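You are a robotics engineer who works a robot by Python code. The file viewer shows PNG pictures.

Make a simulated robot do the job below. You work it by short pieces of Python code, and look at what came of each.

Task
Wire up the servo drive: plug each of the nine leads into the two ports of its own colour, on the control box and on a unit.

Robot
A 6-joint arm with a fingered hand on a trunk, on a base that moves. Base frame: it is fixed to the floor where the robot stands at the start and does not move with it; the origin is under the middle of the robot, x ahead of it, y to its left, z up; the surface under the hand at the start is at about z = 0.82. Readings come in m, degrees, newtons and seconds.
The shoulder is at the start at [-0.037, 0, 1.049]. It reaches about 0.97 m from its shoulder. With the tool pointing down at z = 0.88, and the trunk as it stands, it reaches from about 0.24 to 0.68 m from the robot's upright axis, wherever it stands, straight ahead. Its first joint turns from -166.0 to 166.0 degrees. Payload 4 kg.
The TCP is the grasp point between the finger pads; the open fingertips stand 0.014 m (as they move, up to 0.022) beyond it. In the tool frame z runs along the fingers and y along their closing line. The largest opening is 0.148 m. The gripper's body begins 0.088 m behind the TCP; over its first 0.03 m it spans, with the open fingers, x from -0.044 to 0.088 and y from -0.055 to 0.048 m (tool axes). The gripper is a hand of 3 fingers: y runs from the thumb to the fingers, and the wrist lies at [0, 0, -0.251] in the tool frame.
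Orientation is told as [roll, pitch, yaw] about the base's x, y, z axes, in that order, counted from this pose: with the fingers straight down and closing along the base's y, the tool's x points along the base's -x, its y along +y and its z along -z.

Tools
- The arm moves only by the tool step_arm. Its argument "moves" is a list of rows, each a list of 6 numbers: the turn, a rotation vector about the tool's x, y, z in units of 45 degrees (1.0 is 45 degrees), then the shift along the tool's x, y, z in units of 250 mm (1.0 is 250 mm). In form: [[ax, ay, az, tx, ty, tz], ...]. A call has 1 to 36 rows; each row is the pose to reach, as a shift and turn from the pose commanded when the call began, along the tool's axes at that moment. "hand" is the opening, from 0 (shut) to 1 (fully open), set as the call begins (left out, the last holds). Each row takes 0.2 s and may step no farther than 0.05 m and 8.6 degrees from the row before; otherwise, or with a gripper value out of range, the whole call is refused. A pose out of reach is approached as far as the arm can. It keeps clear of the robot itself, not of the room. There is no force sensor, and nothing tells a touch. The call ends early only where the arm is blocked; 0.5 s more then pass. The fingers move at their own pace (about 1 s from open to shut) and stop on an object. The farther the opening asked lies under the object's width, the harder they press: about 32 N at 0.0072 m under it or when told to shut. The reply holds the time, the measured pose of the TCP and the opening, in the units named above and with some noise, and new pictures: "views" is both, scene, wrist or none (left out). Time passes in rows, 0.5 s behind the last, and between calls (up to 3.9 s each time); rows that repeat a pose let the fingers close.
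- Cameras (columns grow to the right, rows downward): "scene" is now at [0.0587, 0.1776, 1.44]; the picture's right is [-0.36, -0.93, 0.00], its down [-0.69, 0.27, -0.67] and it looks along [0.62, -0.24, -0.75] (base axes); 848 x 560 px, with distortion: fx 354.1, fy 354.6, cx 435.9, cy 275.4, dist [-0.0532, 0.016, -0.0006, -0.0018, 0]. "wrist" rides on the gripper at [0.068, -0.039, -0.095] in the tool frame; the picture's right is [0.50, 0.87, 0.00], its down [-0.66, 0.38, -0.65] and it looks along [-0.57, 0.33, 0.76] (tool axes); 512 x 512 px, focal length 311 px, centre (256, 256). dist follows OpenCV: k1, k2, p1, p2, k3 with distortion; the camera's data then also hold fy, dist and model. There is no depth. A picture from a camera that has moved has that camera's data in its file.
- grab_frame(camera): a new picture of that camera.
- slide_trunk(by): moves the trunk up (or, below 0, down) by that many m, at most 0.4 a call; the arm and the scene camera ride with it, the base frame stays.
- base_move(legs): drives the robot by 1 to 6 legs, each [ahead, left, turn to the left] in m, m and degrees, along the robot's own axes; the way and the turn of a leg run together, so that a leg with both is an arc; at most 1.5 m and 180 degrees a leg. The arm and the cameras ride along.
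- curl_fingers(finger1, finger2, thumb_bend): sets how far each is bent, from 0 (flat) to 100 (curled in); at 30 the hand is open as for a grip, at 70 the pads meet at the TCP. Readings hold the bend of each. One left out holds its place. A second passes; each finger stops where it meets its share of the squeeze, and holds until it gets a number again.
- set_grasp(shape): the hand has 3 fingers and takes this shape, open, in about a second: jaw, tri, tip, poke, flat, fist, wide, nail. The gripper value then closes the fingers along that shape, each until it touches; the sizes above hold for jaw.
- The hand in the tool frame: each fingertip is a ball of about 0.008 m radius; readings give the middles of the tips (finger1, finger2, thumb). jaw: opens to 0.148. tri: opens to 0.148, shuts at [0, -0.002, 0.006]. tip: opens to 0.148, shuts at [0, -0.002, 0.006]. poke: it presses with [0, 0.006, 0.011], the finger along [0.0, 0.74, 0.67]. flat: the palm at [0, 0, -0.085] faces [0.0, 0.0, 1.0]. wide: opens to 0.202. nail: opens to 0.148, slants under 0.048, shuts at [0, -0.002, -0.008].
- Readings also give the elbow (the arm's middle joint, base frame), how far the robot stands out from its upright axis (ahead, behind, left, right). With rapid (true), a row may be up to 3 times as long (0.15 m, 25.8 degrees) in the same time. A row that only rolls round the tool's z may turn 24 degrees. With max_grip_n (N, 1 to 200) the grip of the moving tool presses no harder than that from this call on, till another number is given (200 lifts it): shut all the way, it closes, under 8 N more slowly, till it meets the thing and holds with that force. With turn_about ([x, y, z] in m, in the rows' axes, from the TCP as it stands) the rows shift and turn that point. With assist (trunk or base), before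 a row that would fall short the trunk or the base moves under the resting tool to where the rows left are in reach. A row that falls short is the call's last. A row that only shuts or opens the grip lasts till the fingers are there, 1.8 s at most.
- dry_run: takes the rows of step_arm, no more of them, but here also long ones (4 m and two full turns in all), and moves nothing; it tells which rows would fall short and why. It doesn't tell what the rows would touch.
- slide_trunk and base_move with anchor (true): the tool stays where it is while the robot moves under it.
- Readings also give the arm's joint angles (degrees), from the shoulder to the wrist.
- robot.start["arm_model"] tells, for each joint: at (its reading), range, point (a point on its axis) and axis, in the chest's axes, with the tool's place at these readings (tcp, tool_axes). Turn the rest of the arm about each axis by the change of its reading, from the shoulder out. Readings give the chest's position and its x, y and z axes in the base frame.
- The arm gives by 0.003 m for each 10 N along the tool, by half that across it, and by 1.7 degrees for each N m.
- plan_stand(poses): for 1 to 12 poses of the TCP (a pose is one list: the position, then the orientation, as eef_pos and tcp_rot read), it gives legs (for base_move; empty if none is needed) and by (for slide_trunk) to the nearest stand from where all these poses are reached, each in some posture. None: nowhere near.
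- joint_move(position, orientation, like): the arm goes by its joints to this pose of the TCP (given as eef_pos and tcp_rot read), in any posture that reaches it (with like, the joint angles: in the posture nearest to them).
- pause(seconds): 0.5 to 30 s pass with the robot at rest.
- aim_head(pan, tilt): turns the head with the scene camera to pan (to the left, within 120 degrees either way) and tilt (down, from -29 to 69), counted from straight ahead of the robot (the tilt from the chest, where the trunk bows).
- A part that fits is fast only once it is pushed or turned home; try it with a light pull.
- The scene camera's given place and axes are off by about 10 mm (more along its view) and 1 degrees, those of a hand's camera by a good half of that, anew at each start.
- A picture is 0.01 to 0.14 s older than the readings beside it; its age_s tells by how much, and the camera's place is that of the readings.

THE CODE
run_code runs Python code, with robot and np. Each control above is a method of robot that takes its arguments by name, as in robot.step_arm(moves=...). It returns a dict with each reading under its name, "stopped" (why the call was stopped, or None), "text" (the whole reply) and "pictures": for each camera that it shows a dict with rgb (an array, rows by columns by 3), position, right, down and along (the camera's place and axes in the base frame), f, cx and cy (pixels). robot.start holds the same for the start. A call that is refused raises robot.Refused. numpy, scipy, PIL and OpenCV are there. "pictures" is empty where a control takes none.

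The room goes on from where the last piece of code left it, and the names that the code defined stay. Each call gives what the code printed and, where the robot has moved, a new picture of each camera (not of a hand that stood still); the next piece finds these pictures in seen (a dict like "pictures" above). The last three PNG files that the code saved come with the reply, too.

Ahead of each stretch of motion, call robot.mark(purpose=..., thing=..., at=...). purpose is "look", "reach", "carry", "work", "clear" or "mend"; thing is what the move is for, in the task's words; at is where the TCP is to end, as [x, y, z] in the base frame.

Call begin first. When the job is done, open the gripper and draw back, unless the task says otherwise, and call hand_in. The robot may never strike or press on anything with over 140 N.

Request:
begin()

```text
The code runs in /workdir/runs/start0.
clock: 0.0
eef_pos: [0.3954, 0.0934, 1.1663]
tcp_rot: [0.0, 0.0, 0.1]
finger_gap: 0.1479
shape: jaw
bend: [30.0, 30.0, 30.0]
fingertips: [[0.0711, 0.0415, 0.0058], [-0.0715, 0.0412, 0.0065], [-0.0002, -0.0815, 0.0059]]
joint angles: [-14.4, -1.1, 0.0, 86.5, -2.6, 84.6, -75.6]
elbow: [0.0562, 0.0067, 1.4114]
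trunk travel left (down, up): [-0.2, 0.117]
robot x, y, heading: [0.0034, -0.0029, -0.1]
stands out: [0.479, 0.309, 0.356, 0.26]
chest position: [-0.0657, 0.0006, 1.0533]
chest axes: [[0.9839, 0.0, -0.1789], [0.0, 1.0, 0.0], [0.1789, 0.0, 0.9839]]
head pan, tilt: [-21.4, 48.2]
at 0 s; pictures: scene, wrist
```

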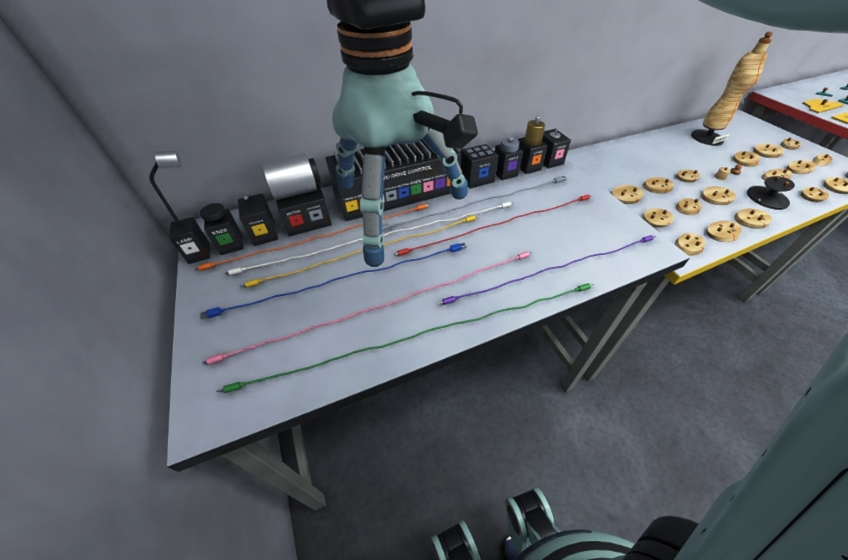

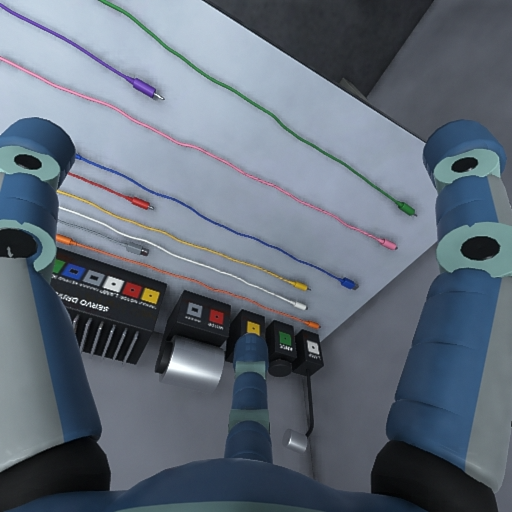

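```python
import json, os
from PIL import Image
print(os.getcwd())
def show(d,depth=0):
    for k,v in d.items():
        if isinstance(v,dict):
            print(' '*depth+k); show(v,depth+2)
        elif isinstance(v,np.ndarray) and v.size>30: print(' '*depth+k,v.shape)
        else: print(' '*depth+k,v)
show(robot.start)
print([m for m in dir(robot) if not m.startswith('_')])
S0=robot.start['pictures']['scene'];W0=robot.start['pictures']['wrist']
Image.fromarray(S0['rgb']).crop((150,110,620,330)).resize((470*4,220*4),Image.LANCZOS).save('a.png')
Image.fromarray(W0['rgb']).resize((1536,1536),Image.LANCZOS).save('b.png')
```

```text
/workdir/runs/start0
stopped None
text clock: 0.0
eef_pos: [0.3954, 0.0934, 1.1663]
tcp_rot: [0.0, 0.0, 0.1]
finger_gap: 0.1479
shape: jaw
bend: [30.0, 30.0, 30.0]
fingertips: [[0.0711, 0.0415, 0.0058], [-0.0715, 0.0412, 0.0065], [-0.0002, -0.0815, 0.0059]]
joint angles: [-14.4, -1.1, 0.0, 86.5, -2.6, 84.6, -75.6]
elbow: [0.0562, 0.0067, 1.4114]
trunk travel left (down, up): [-0.2, 0.117]
robot x, y, heading: [0.0034, -0.0029, -0.1]
stands out: [0.479, 0.309, 0.356, 0.26]
chest position: [-0.0657, 0.0006, 1.0533]
chest axes: [[0.9839, 0.0, -0.1789], [0.0, 1.0, 0.0], [0.1789, 0.0, 0.9839]]
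head pan, tilt: [-21.4, 48.2]
clock 0.0
eef_pos [0.3954, 0.0934, 1.1663]
tcp_rot [0.0, 0.0, 0.1]
finger_gap 0.1479
shape jaw
bend [30.0, 30.0, 30.0]
fingertips [[0.0711, 0.0415, 0.0058], [-0.0715, 0.0412, 0.0065], [-0.0002, -0.0815, 0.0059]]
joint angles [-14.4, -1.1, 0.0, 86.5, -2.6, 84.6, -75.6]
elbow [0.0562, 0.0067, 1.4114]
trunk travel left (down, up) [-0.2, 0.117]
robot x, y, heading [0.0034, -0.0029, -0.1]
stands out [0.479, 0.309, 0.356, 0.26]
chest position [-0.0657, 0.0006, 1.0533]
chest axes [[0.9839, 0.0, -0.1789], [0.0, 1.0, 0.0], [0.1789, 0.0, 0.9839]]
head pan, tilt [-21.4, 48.2]
pictures
  scene
    position [0.0587 0.1776 1.44  ]
    right [-0.365 -0.931  0.   ]
    down [-0.6946  0.2723 -0.6659]
    along [ 0.6199 -0.2431 -0.746 ]
    f 354.1
    cx 435.9
    cy 275.4
    fy 354.6
    dist [-0.0532  0.016  -0.0006 -0.0018  0.    ]
    model radial
    age_s 0.023
    rgb (560, 848, 3)
  wrist
    position [0.3297 0.0527 1.2608]
    right [-0.5001  0.8659  0.    ]
    down [0.6547 0.3781 0.6546]
    along [ 0.5668  0.3273 -0.756 ]
    f 311.1
    cx 256.0
    cy 256.0
    age_s 0.013
    rgb (512, 512, 3)
arm_model
  at [-14.38, -1.07, 0.0, 86.45, -2.56, 84.61, -75.56]
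  range [[-164.0, 164.0], [-84.0, 118.0], [0.0, 0.0], [2.0, 147.0], [-164.0, 164.0], [-115.0, 115.0], [-172.0, 172.0]]
  point [[0.03, 0.0, -0.1675], [0.03, 0.0, 0.0], [0.028, -0.0005, 0.1123], [0.0601, 0.0077, 0.375], [0.1639, 0.0343, 0.4218], [0.3908, 0.0925, 0.4408], [0.4033, 0.0925, 0.3719]]
  axis [[0.0, 0.0, -1.0], [-0.2484, 0.9687, 0.0], [0.0, 0.0, 0.0], [-0.2484, 0.9687, 0.0], [0.9655, 0.2476, 0.0805], [-0.2447, 0.9686, -0.0445], [0.1794, 0.0001, -0.9838]]
  slides [False, False, False, False, False, False, False]
  tcp [0.4357, 0.0925, 0.1941]
  tool_axes [[-0.9838, 0.0006, -0.1794], [0.0006, 1.0, 0.0002], [0.1794, 0.0001, -0.9838]]
['Refused', 'start']
at 0 s; pictures: a.png, b.png
```

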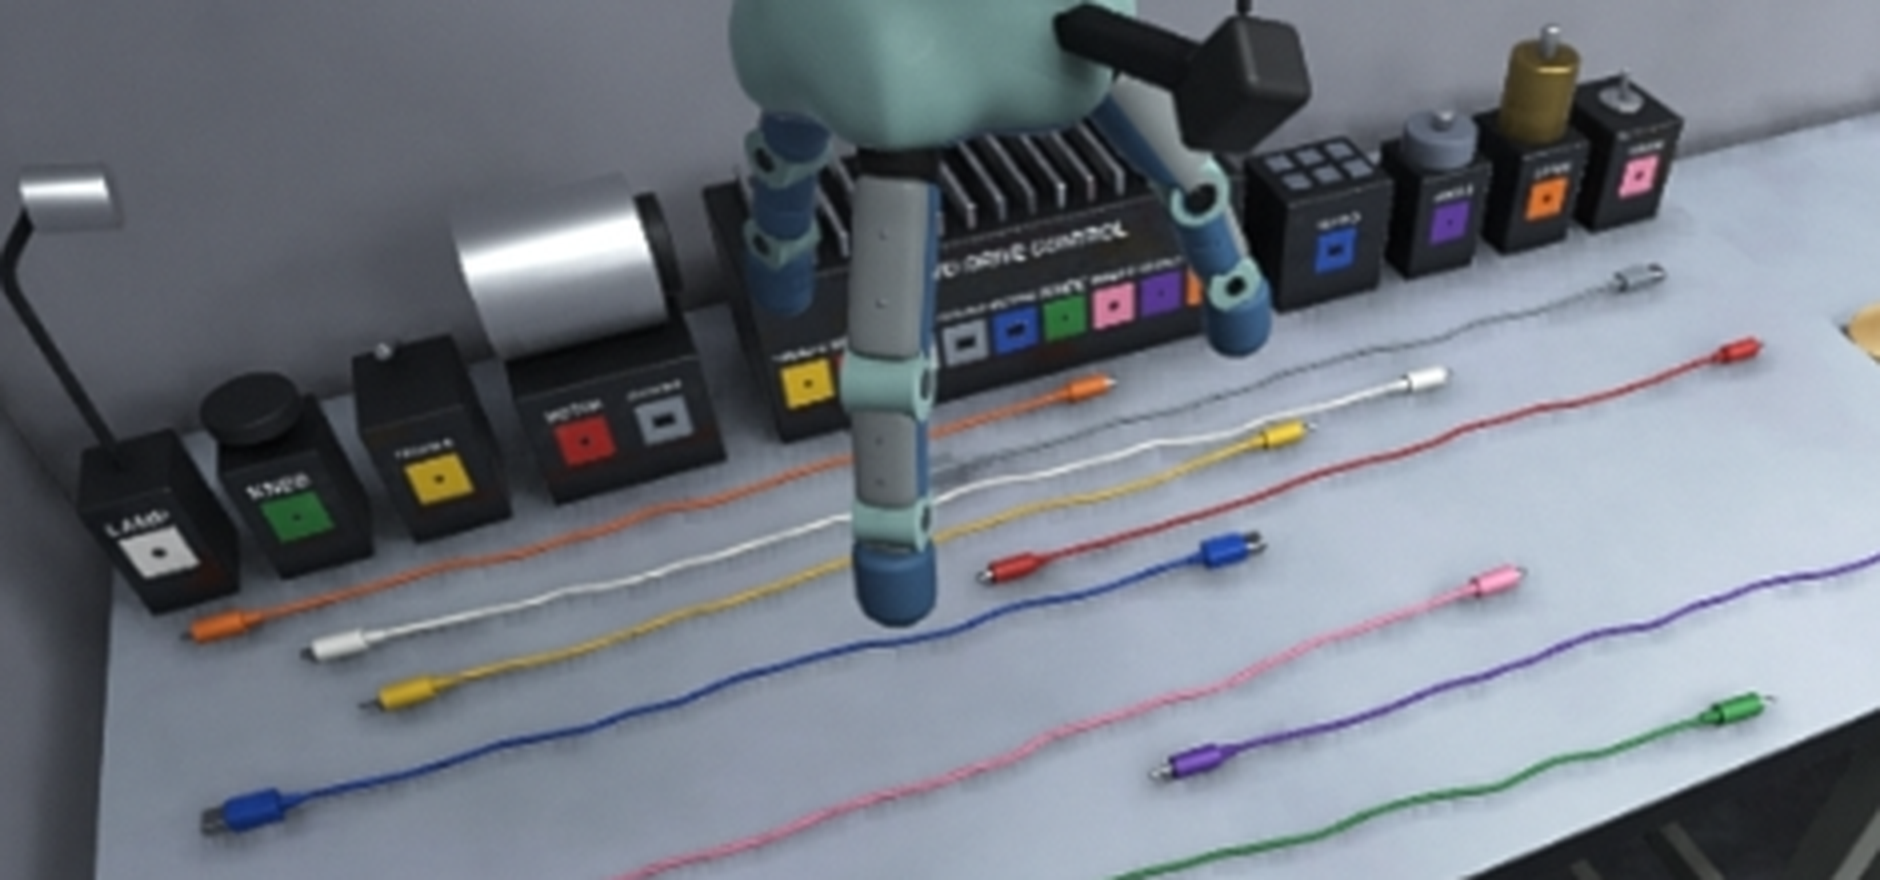

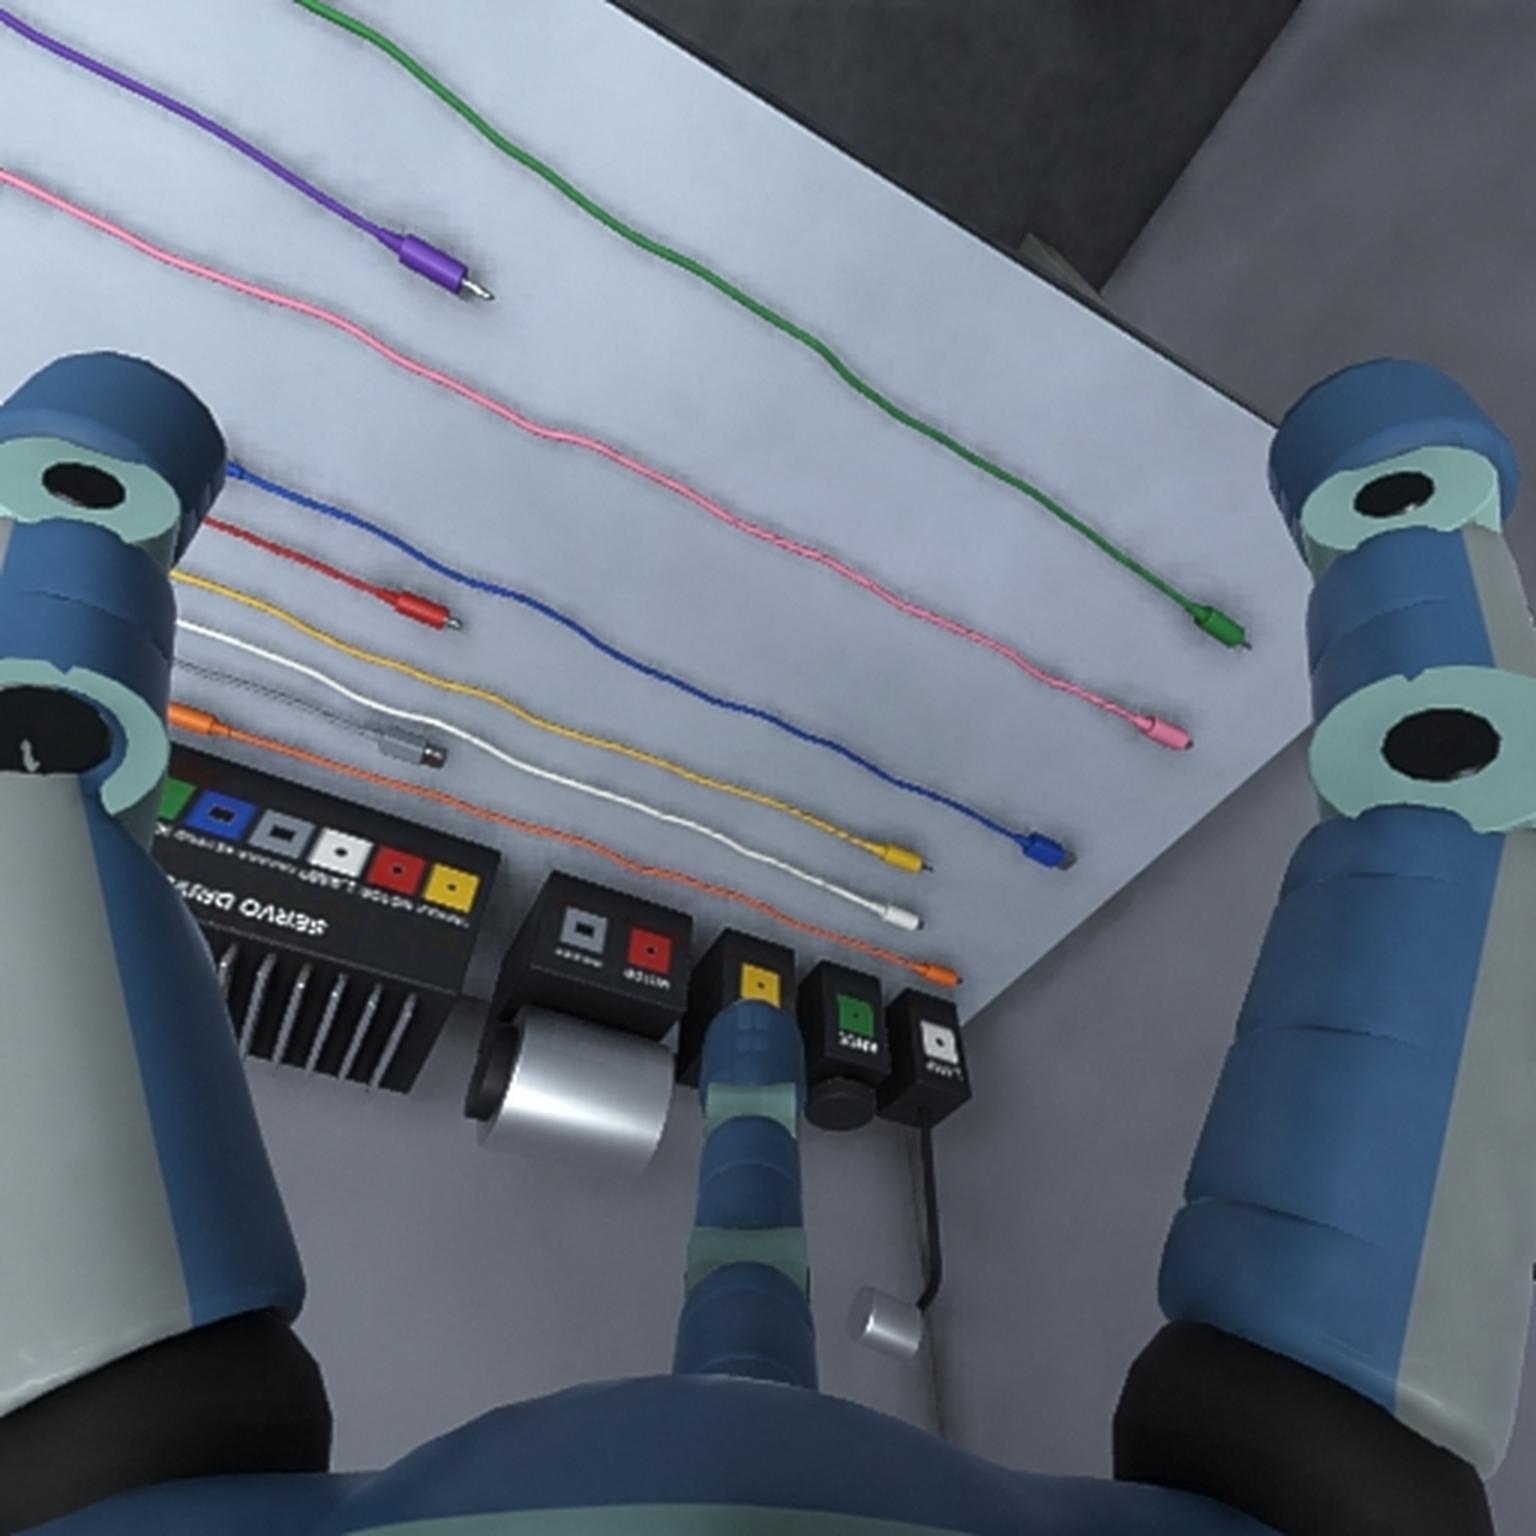

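```python
import cv2, time, pickle
from scipy.spatial.transform import Rotation as Rot
np.set_printoptions(precision=4,suppress=True,linewidth=160)
def Kd(c):
    K=np.array([[c['f'],0,c['cx']],[0,c.get('fy',c['f']),c['cy']],[0,0,1.]])
    return K,np.array(c.get('dist',[0,0,0,0,0]),float)
def Rc(c):
    M=np.array([c['right'],c['down'],c['along']],float).T
    u,s,vt=np.linalg.svd(M); return u@vt
def ray(c,uv):
    K,d=Kd(c); p=cv2.undistortPointsIter(np.array(uv,float).reshape(-1,1,2),K,d,None,None,(3,50,1e-9)).reshape(-1,2)
    v=np.c_[p,np.ones(len(p))]@Rc(c).T
    v/=np.linalg.norm(v,axis=1)[:,None]
    return v if np.ndim(uv)>1 else v[0]
def onz(c,uv,z):
    v=ray(c,uv); o=np.array(c['position'])
    return o+v*((z-o[2])/v[...,2])[...,None]
def onx(c,uv,x):
    v=ray(c,uv); o=np.array(c['position'])
    return o+v*((x-o[0])/v[...,0])[...,None]
def proj(c,P):
    K,d=Kd(c); Q=(np.array(P,float).reshape(-1,3)-c['position'])@Rc(c)
    r=cv2.projectPoints(Q,np.zeros(3),np.zeros(3),K,d)[0].reshape(-1,2)
    return r if np.ndim(P)>1 else r[0]
def tri(obs):
    A=np.zeros((3,3));b=np.zeros(3)
    for c,uv in obs:
        v=ray(c,uv);M=np.eye(3)-np.outer(v,v);A+=M;b+=M@c['position']
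    P=np.linalg.solve(A,b)
    return P,[np.round(proj(c,P)-uv,1) for c,uv in obs]
def grab(cam,n=1):
    ims=[];ps=[];rs=[]
    for i in range(n):
        r=robot.grab_frame(camera=cam); c=dict(r['pictures'][cam]); ims.append(c['rgb'].astype(float)); ps.append([c['position'],c['right'],c['down'],c['along']])
    m=np.mean(ps,0)
    c['position'],c['right'],c['down'],c['along']=m
    c['rgb']=np.clip(np.mean(ims,0)+.5,0,255).astype(np.uint8)
    c['sd']=np.std(ps,0); c['r']={k:v for k,v in r.items() if k not in('pictures',)}
    return c
from PIL import ImageDraw
def crop(c,box,s,name,pts=None,grid=0,gamma=1):
    rgb=c['rgb'] if isinstance(c,dict) else c
    if gamma!=1: rgb=(255*(rgb/255.)**gamma).astype(np.uint8)
    x0,y0,x1,y1=[int(v) for v in box]
    im=Image.fromarray(rgb).crop((x0,y0,x1,y1)).resize((int((x1-x0)*s),int((y1-y0)*s)),Image.BICUBIC)
    d=ImageDraw.Draw(im)
    if grid:
        for x in range((x0//grid+1)*grid,x1,grid):
            X=(x+.5-x0)*s; d.line([X,0,X,8],fill=(255,255,0)); d.text((X+2,8),str(x),fill=(255,255,0))
        for y in range((y0//grid+1)*grid,y1,grid):
            Y=(y+.5-y0)*s; d.line([0,Y,8,Y],fill=(255,255,0)); d.text((10,Y-4),str(y),fill=(255,255,0))
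    if pts is not None:
        for p in pts:
            X,Y=(p[0]+.5-x0)*s,(p[1]+.5-y0)*s
            d.line([X-4,Y,X+4,Y],fill=(0,255,255));d.line([X,Y-4,X,Y+4],fill=(0,255,255))
    if name: im.save(name)
    return im
t=time.time();S1=grab('scene',8);W1=grab('wrist',8);print(time.time()-t)
print(S1['sd'],W1['sd']);print(S1['r'])
crop(S1,(160,140,400,300),7,'a.png',grid=20,gamma=.8)
crop(S1,(380,110,620,270),7,'b.png',grid=20,gamma=.8)
for n,uv in dict(tl=(168,466),tr=(687,262),lamp=(187,263),g1=(231,387),g2=(584,288),o1=(205,266),o2=(421,207),gr2=(560,179)).items(): print(n,onz(S1,uv,.82))
```

```text
12.459049224853516
[[0. 0. 0.]
 [0. 0. 0.]
 [0. 0. 0.]
 [0. 0. 0.]] [[0. 0. 0.]
 [0. 0. 0.]
 [0. 0. 0.]
 [0. 0. 0.]]
{'stopped': None, 'text': 'taken', 'taken': ''}
tl [0.3465 0.5304 0.82  ]
tr [ 0.3861 -0.625   0.82  ]
lamp [0.8363 0.5333 0.82  ]
g1 [0.454  0.4313 0.82  ]
g2 [ 0.4134 -0.3274  0.82  ]
o1 [0.8084 0.4901 0.82  ]
o2 [ 0.8314 -0.08    0.82  ]
gr2 [ 0.8089 -0.5361  0.82  ]
at 0 s; pictures: a.png, b.png
```

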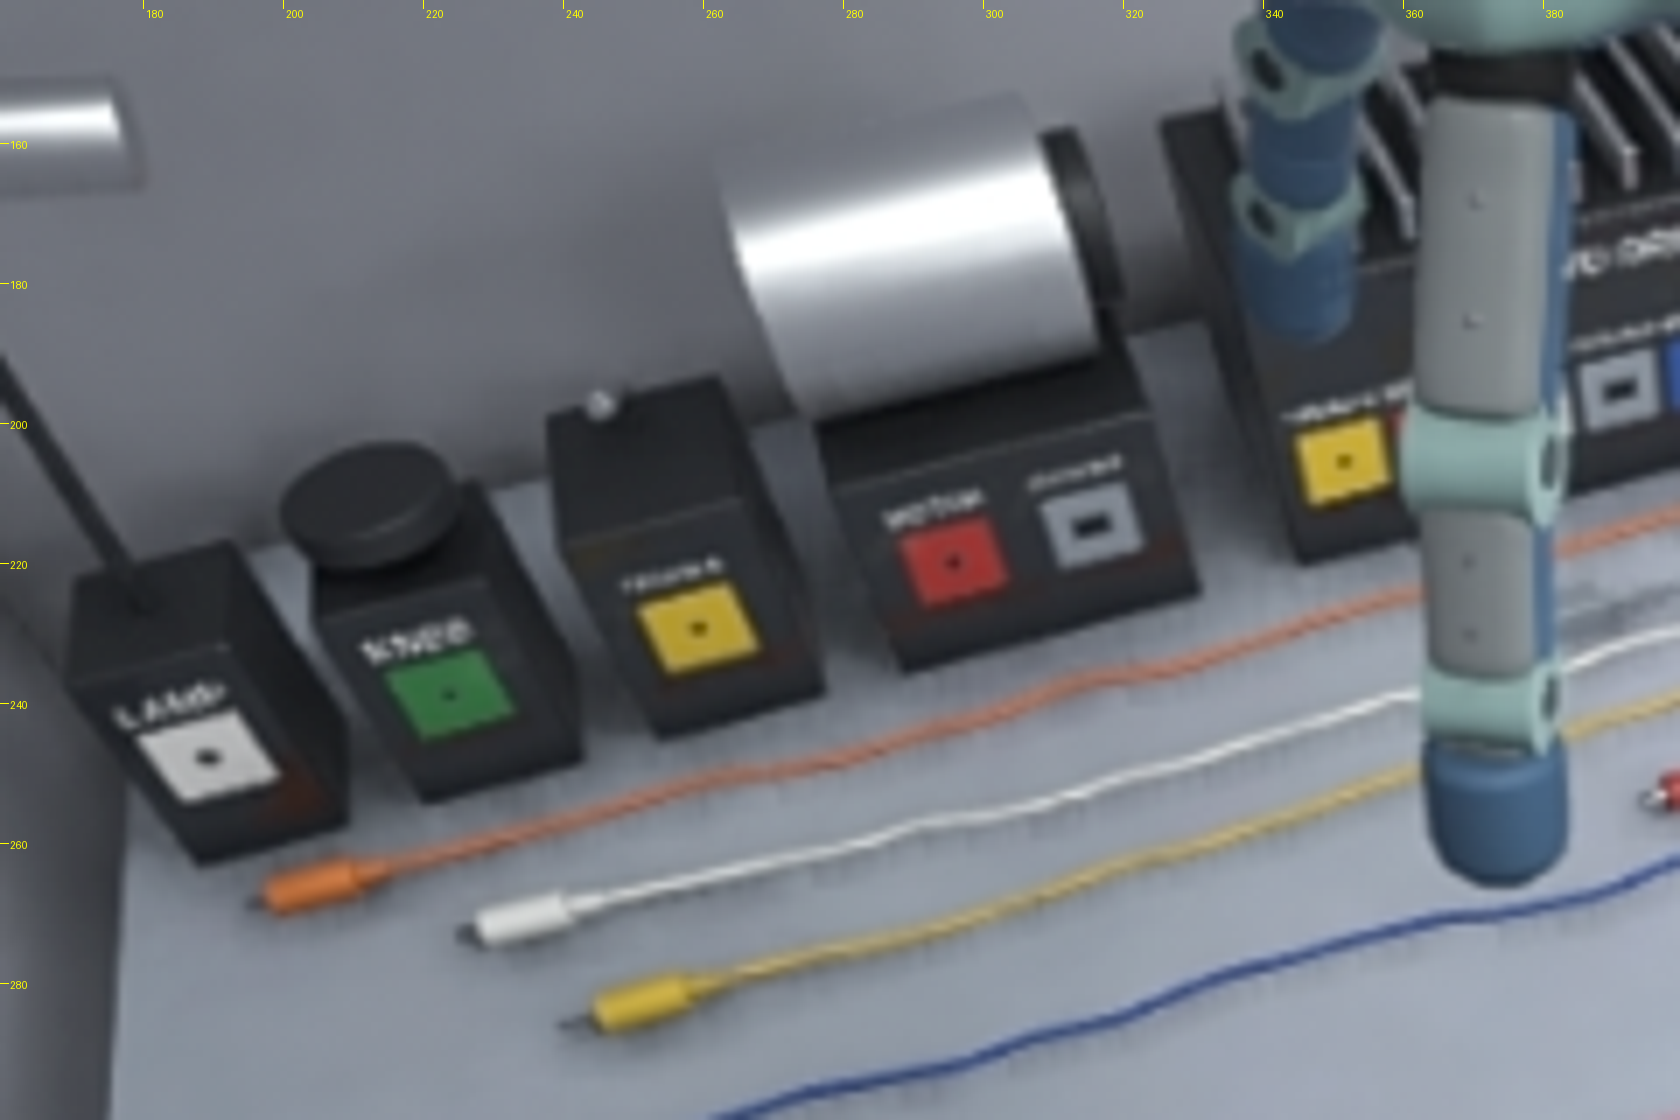

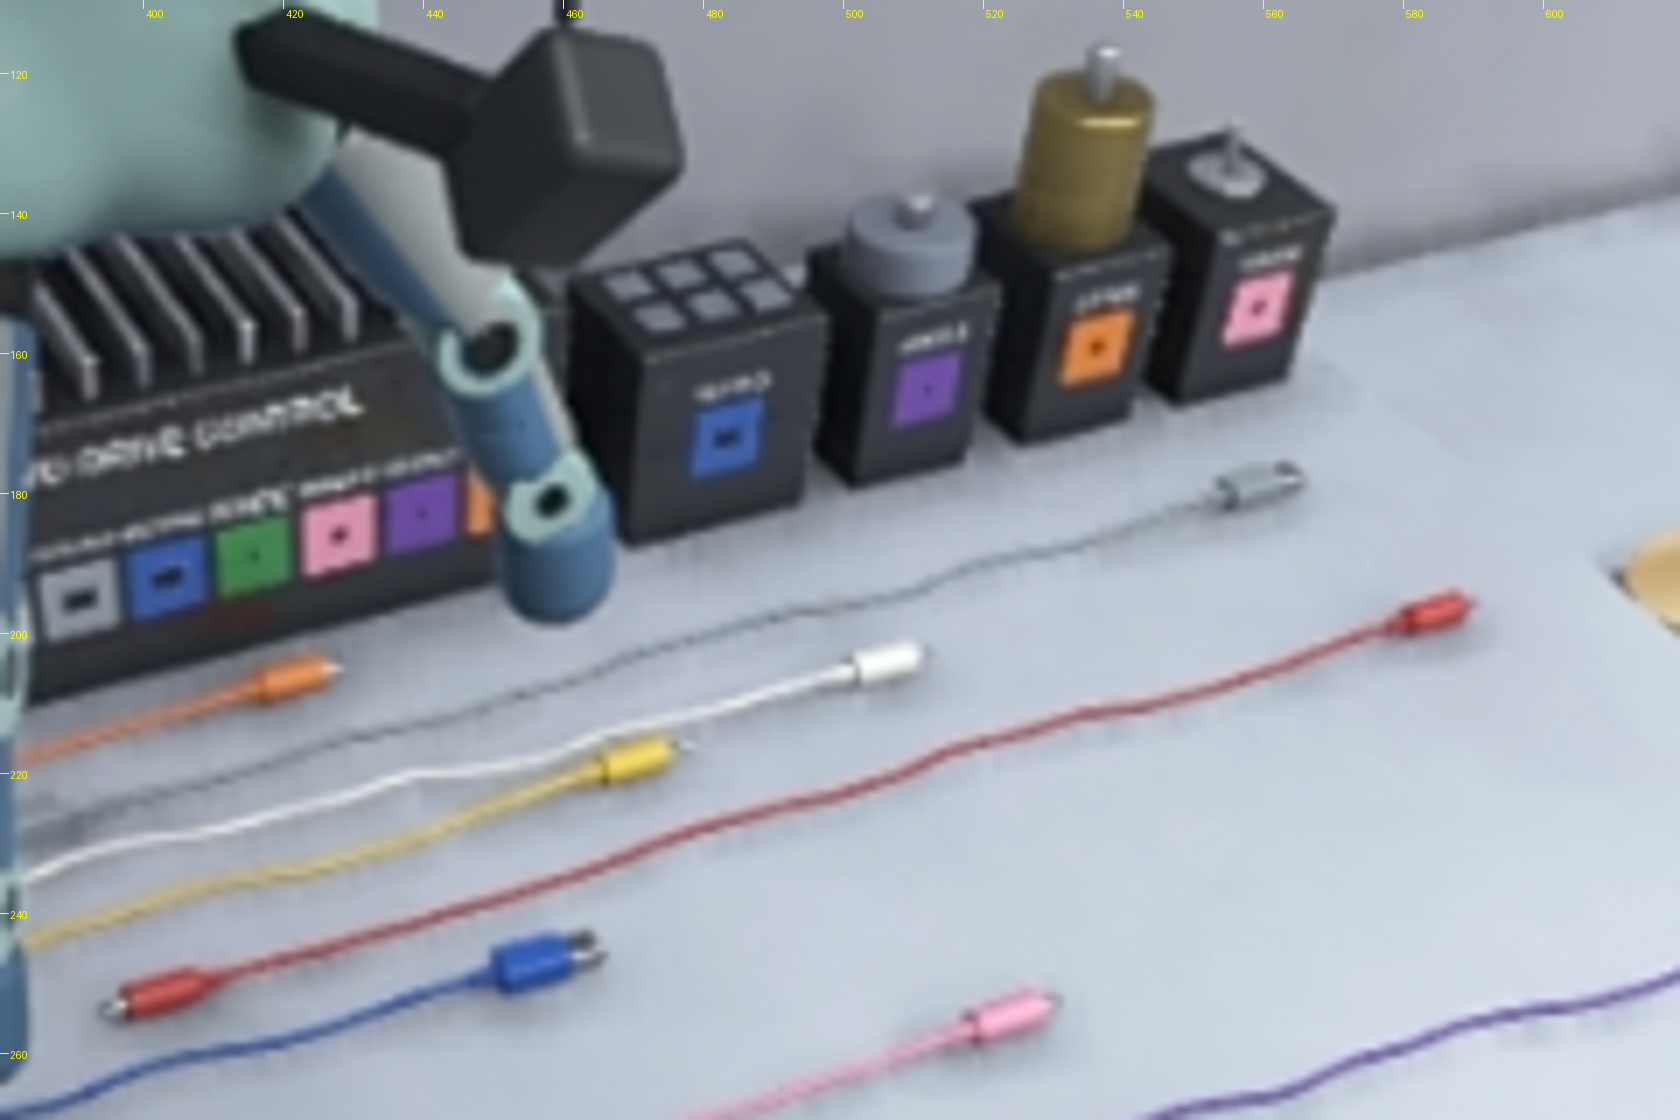

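```python
def rect(c,o,u,v,nu,nv,res):
    a,b=np.meshgrid(np.arange(nu),np.arange(nv))
    P=np.array(o)+a.reshape(-1,1)*res*np.array(u)+b.reshape(-1,1)*res*np.array(v)
    K,d=Kd(c); Q=(P-c['position'])@Rc(c)
    x=Q[:,0]/Q[:,2];y=Q[:,1]/Q[:,2];r2=x*x+y*y
    k=1+d[0]*r2+d[1]*r2*r2
    xd=x*k+2*d[2]*x*y+d[3]*(r2+2*x*x); yd=y*k+d[2]*(r2+2*y*y)+2*d[3]*x*y
    U=K[0,0]*xd+K[0,2];V=K[1,1]*yd+K[1,2];U[Q[:,2]<0.01]=-10
    return cv2.remap(c['rgb'],U.reshape(nv,nu).astype('f4'),V.reshape(nv,nu).astype('f4'),cv2.INTER_CUBIC)
def top(c,name,z=.826,x0=.3,x1=1.0,y0=-.7,y1=.6,res=.0007,step=.1):
    im=Image.fromarray(rect(c,[x1,y1,z],[0,-1,0],[-1,0,0],int((y1-y0)/res),int((x1-x0)/res),res));d=ImageDraw.Draw(im)
    for x in np.arange(np.ceil(x0/step)*step,x1,step):
        for y in np.arange(np.ceil(y0/step)*step,y1,step):
            X,Y=(y1-y)/res,(x1-x)/res;d.line([X-3,Y,X+3,Y],fill=(255,0,255));d.line([X,Y-3,X,Y+3],fill=(255,0,255));d.text((X+3,Y),'%.2f,%.2f'%(x,y),fill=(120,0,120))
    if name: im.save(name)
    return im
top(S1,'a.png');top(W1,'b.png')
def s7(x,y,x0,y0): return np.array([x/7+x0-.5,y/7+y0-.5])
def w3(x,y): return np.array([x/3-.5,y/3-.5])
pairs=dict(lamp=(s7(208,757,160,140),w3(939,1041)),knob=(s7(449,694,160,140),w3(856,1015)),yel=(s7(699,628,160,140),w3(760,985)),red=(s7(954,562,160,140),w3(650,950)),grey=(s7(1092,525,160,140),w3(584,929)),cy=(s7(1344,461,160,140),w3(451,887)),cgrey=(s7(1620,389,160,140),w3(283,832)),cblue=(s7(168,577,380,110),w3(222,812)),
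 po=(s7(310,888,160,140),w3(940,974)),pw=(s7(520,919,160,140),w3(902,915)),py=(s7(642,1003,160,140),w3(903,857)),pr=(s7(162,993,380,110),w3(421,610)),pp=((449.5,299.5),w3(433,263)),pg=((232,386.5),w3(1221,626)))
for k,(a,b) in pairs.items(): print(k,tri([(S1,a),(W1,b)]))
```

```text
lamp (array([0.8517, 0.5145, 0.8352]), [array([3.2, 4.9]), array([-0.3,  5.7])])
knob (array([0.8521, 0.4326, 0.8375]), [array([3. , 4.7]), array([-0.4,  5.8])])
yel (array([0.8509, 0.3443, 0.8415]), [array([2.9, 4.6]), array([-0.4,  5.9])])
red (array([0.8466, 0.2511, 0.8474]), [array([2.8, 4.4]), array([-0.4,  6.1])])
grey (array([0.8419, 0.1993, 0.8529]), [array([2.9, 4.4]), array([-0.3,  6.4])])
cy (array([0.8254, 0.1047, 0.8685]), [array([3., 4.]), array([0. , 6.6])])
cgrey (array([0.7625, 0.0106, 0.9198]), [array([3.5, 3.4]), array([1.4, 7.3])])
cblue (array([ 0.7281, -0.0126,  0.947 ]), [array([3.7, 3. ]), array([2.3, 7.5])])
po (array([0.8154, 0.4955, 0.7976]), [array([3.3, 4.4]), array([-0.1,  5.4])])
pw (array([0.7642, 0.4208, 0.8039]), [array([3.7, 4.4]), array([0.2, 5.9])])
py (array([0.7071, 0.3813, 0.8069]), [array([3.5, 3.9]), array([0.3, 5.6])])
pr (array([0.6267, 0.0303, 0.8663]), [array([2.8, 1.2]), array([2.4, 4.3])])
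pp (array([ 0.4746, -0.0169,  0.8505]), [array([0.3, 0. ]), array([0.4, 0.5])])
pg (array([0.4559, 0.4288, 0.8041]), [array([4. , 2.8]), array([0.8, 5.1])])
at 0 s; pictures: a.png, b.png
```

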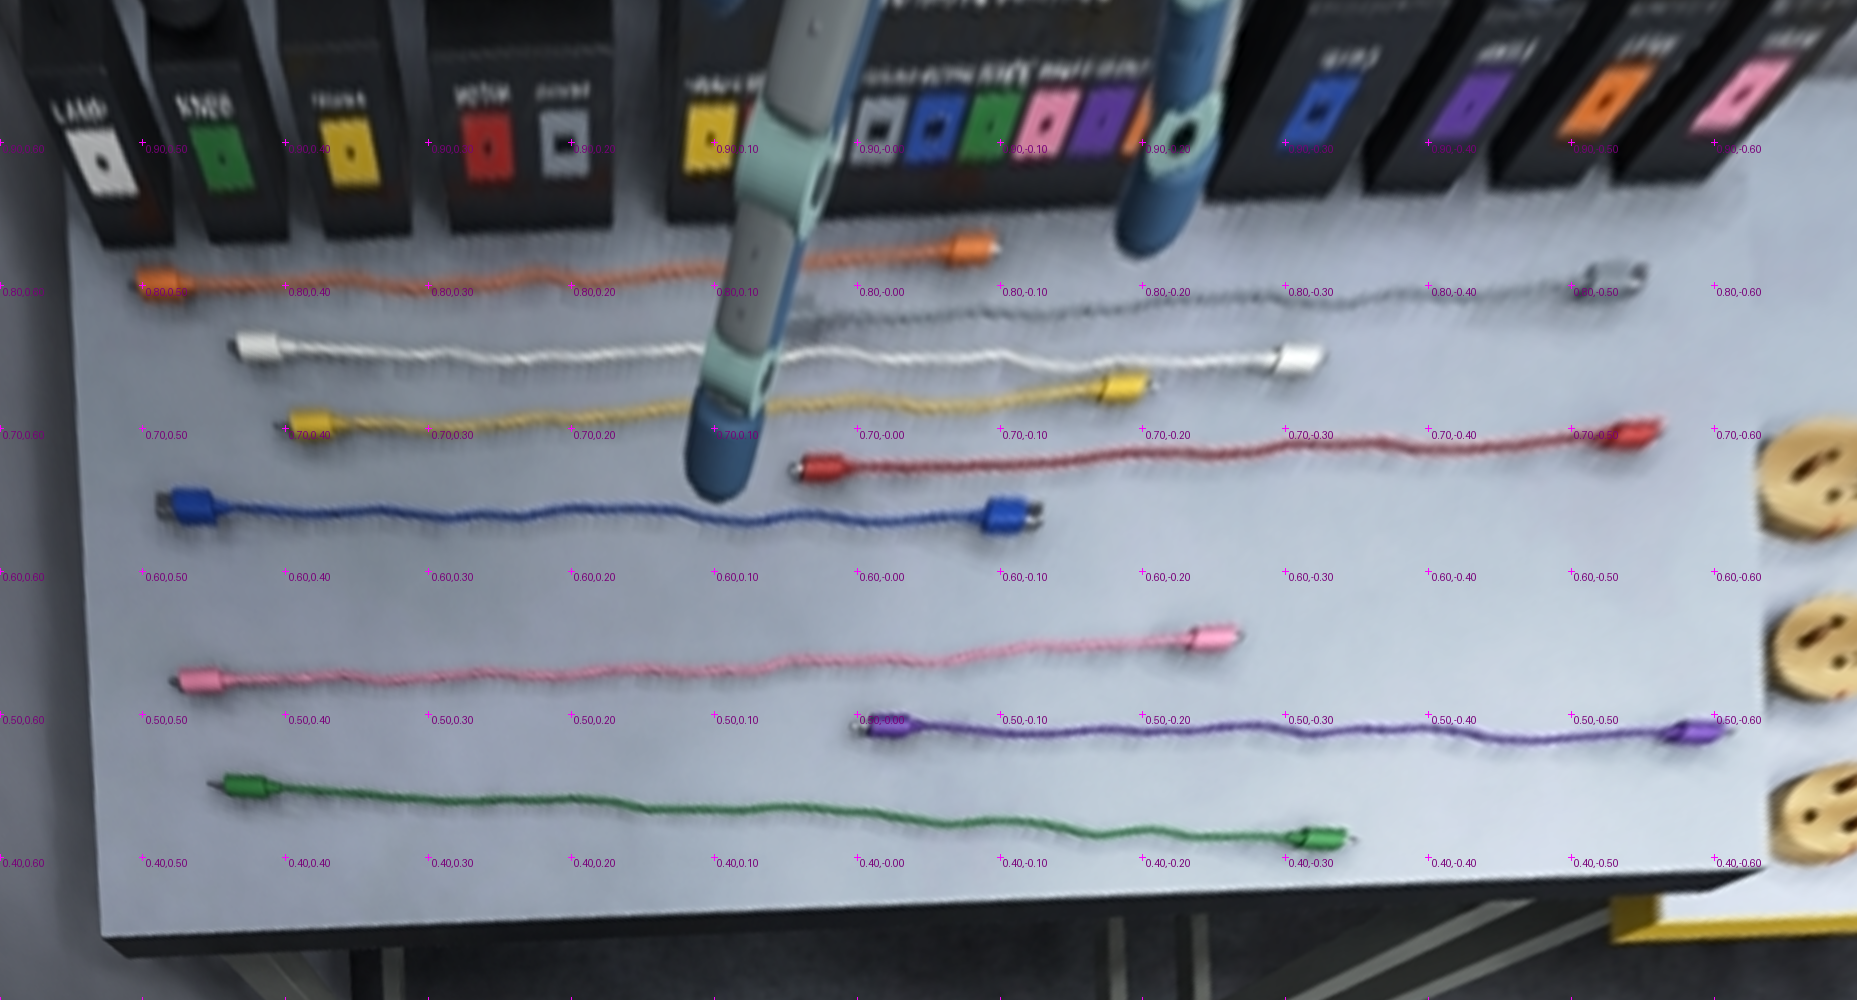

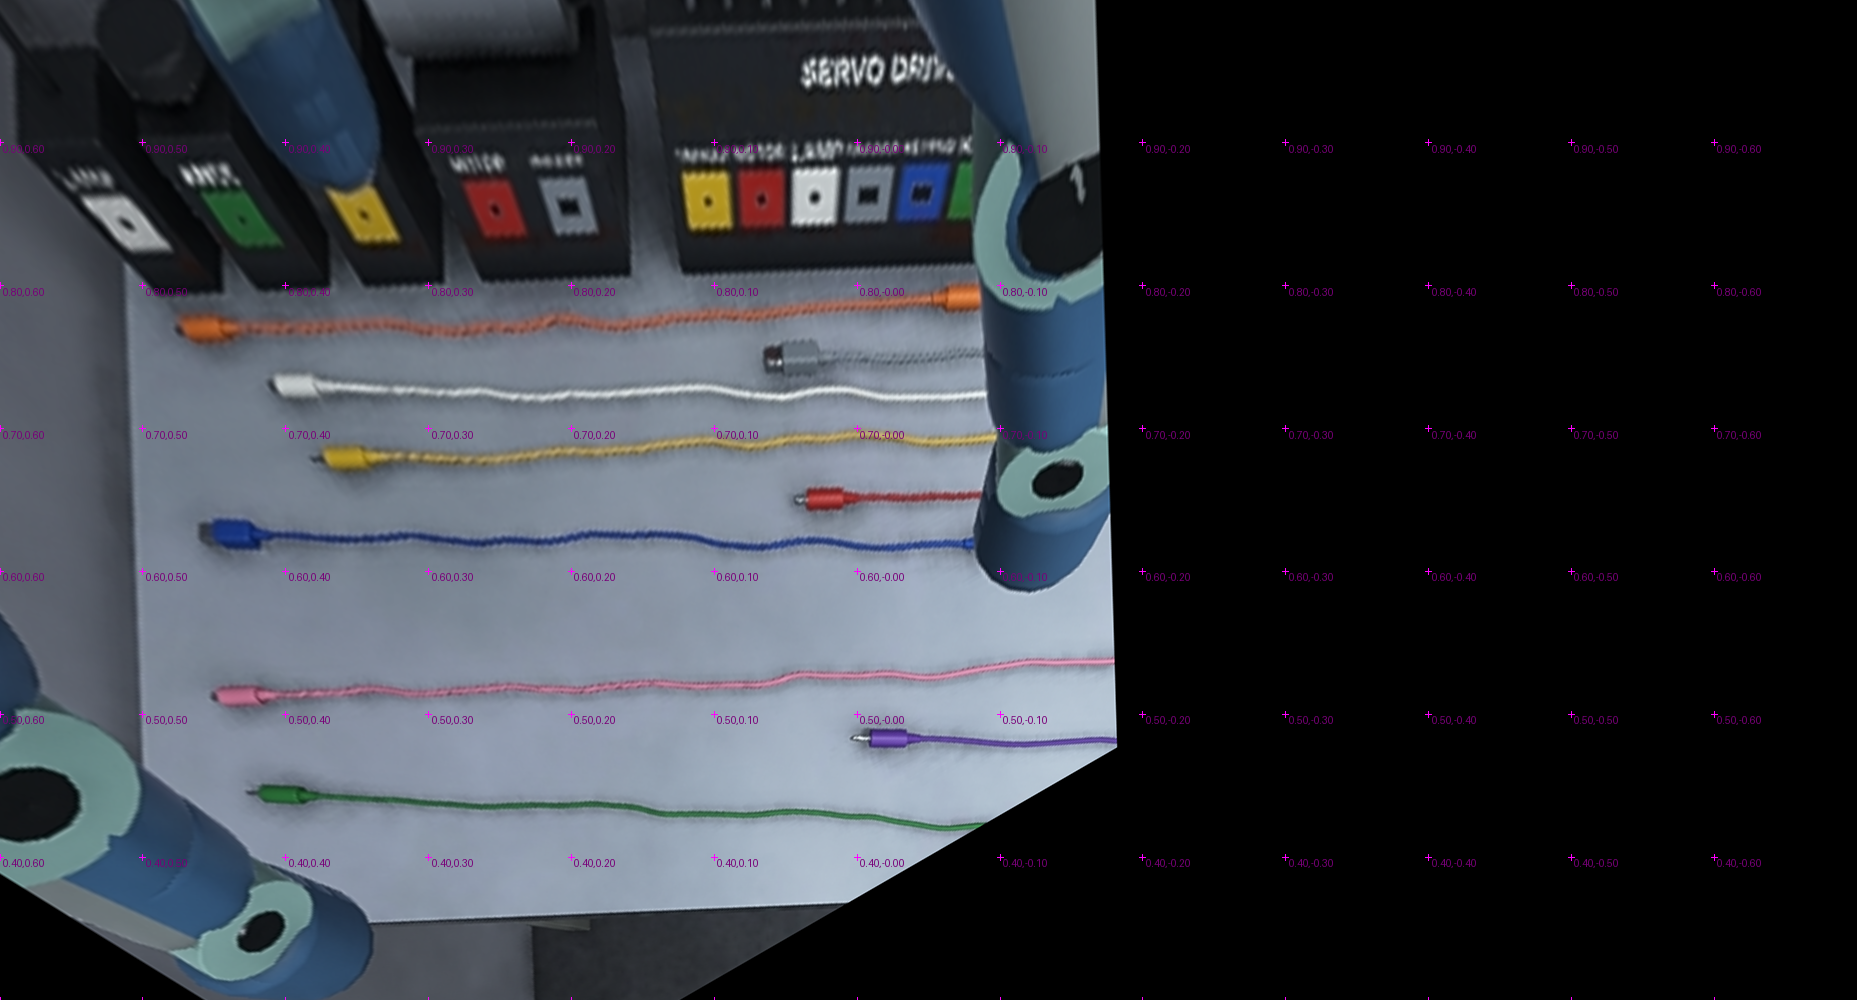

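```python
R0=np.diag([-1.,1,-1])
def rpy2R(r): return Rot.from_euler('xyz',r,degrees=True).as_matrix()@R0
def R2rpy(R): return Rot.from_matrix(R@R0.T).as_euler('xyz',degrees=True)
def Rz(a): return Rot.from_euler('z',a,degrees=True).as_matrix()
def Ry(a): return Rot.from_euler('y',a,degrees=True).as_matrix()
def Rx(a): return Rot.from_euler('x',a,degrees=True).as_matrix()
# walls/floor
for n,uv in dict(a=(290,500),b=(297,558)).items(): print('floor left wall',onz(S1,uv,0))
for uv in [(590,146),(700,121),(197,218),(327,186)]: print('table back',onz(S1,uv,.82))
for uv in [(455,540),(528,512),(570,545),(318,505),(568,390),(590,378)]: print('floor',uv,onz(S1,uv,0.03))
for (p,yaw) in [([.8,.49,.865],0),([.8,0,.865],0),([.82,-.55,.865],0),([.79,.47,.83],90),([.8,-.08,.83],-90),([.78,-.52,.83],-90),([.44,.42,.83],90),([.49,-.58,.83],-90),([.49,-.02,.83],90)]:
    R=Rz(yaw)@Ry(-35)@R0
    r=robot.plan_stand(poses=[list(p)+list(R2rpy(R))]); print(p,yaw,R[:,2],r['text'].replace('\n',' | '))
crop(S1,(400,400,848,560),4,'a.png',grid=40,gamma=.6)
crop(S1,(320,0,490,280),5,'b.png',grid=20,gamma=.8)
```

```text
floor left wall [0.4522 0.5764 0.    ]
floor left wall [0.2751 0.5753 0.    ]
table back [ 0.9482 -0.763   0.82  ]
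table back [ 0.9627 -1.3326  0.82  ]
table back [1.0189 0.5206 0.82  ]
table back [1.0353 0.1516 0.82  ]
floor (455, 540) [0.1332 0.0802 0.03  ]
floor (528, 512) [ 0.1128 -0.1812  0.03  ]
floor (570, 545) [-0.0197 -0.2608  0.03  ]
floor (318, 505) [0.3945 0.4795 0.03  ]
floor (568, 390) [ 0.4298 -0.5629  0.03  ]
floor (590, 378) [ 0.439  -0.6833  0.03  ]
[0.8, 0.49, 0.865] 0 [ 0.5736  0.     -0.8192] legs: [[0.225, 0.15, 0.0]] | by: 0.0
[0.8, 0, 0.865] 0 [ 0.5736  0.     -0.8192] legs: [[0.15, 0.0, 0.0]] | by: 0.0
[0.82, -0.55, 0.865] 0 [ 0.5736  0.     -0.8192] legs: [[0.3, -0.15, 0.0]] | by: 0.0
[0.79, 0.47, 0.83] 90 [ 0.      0.5736 -0.8192] legs: [[0.3, 0.15, 0.0]] | by: -0.1
[0.8, -0.08, 0.83] -90 [ 0.     -0.5736 -0.8192] legs: [[0.3, 0.0, 0.0]] | by: 0.0
[0.78, -0.52, 0.83] -90 [ 0.     -0.5736 -0.8192] legs: [[0.3, -0.15, 0.0]] | by: 0.0
[0.44, 0.42, 0.83] 90 [ 0.      0.5736 -0.8192] legs: [] | by: 0.0
[0.49, -0.58, 0.83] -90 [ 0.     -0.5736 -0.8192] legs: [[0.075, -0.075, 0.0]] | by: 0.0
[0.49, -0.02, 0.83] 90 [ 0.      0.5736 -0.8192] legs: [] | by: 0.0
at 0 s; pictures: scene, wrist, a.png, b.png
```

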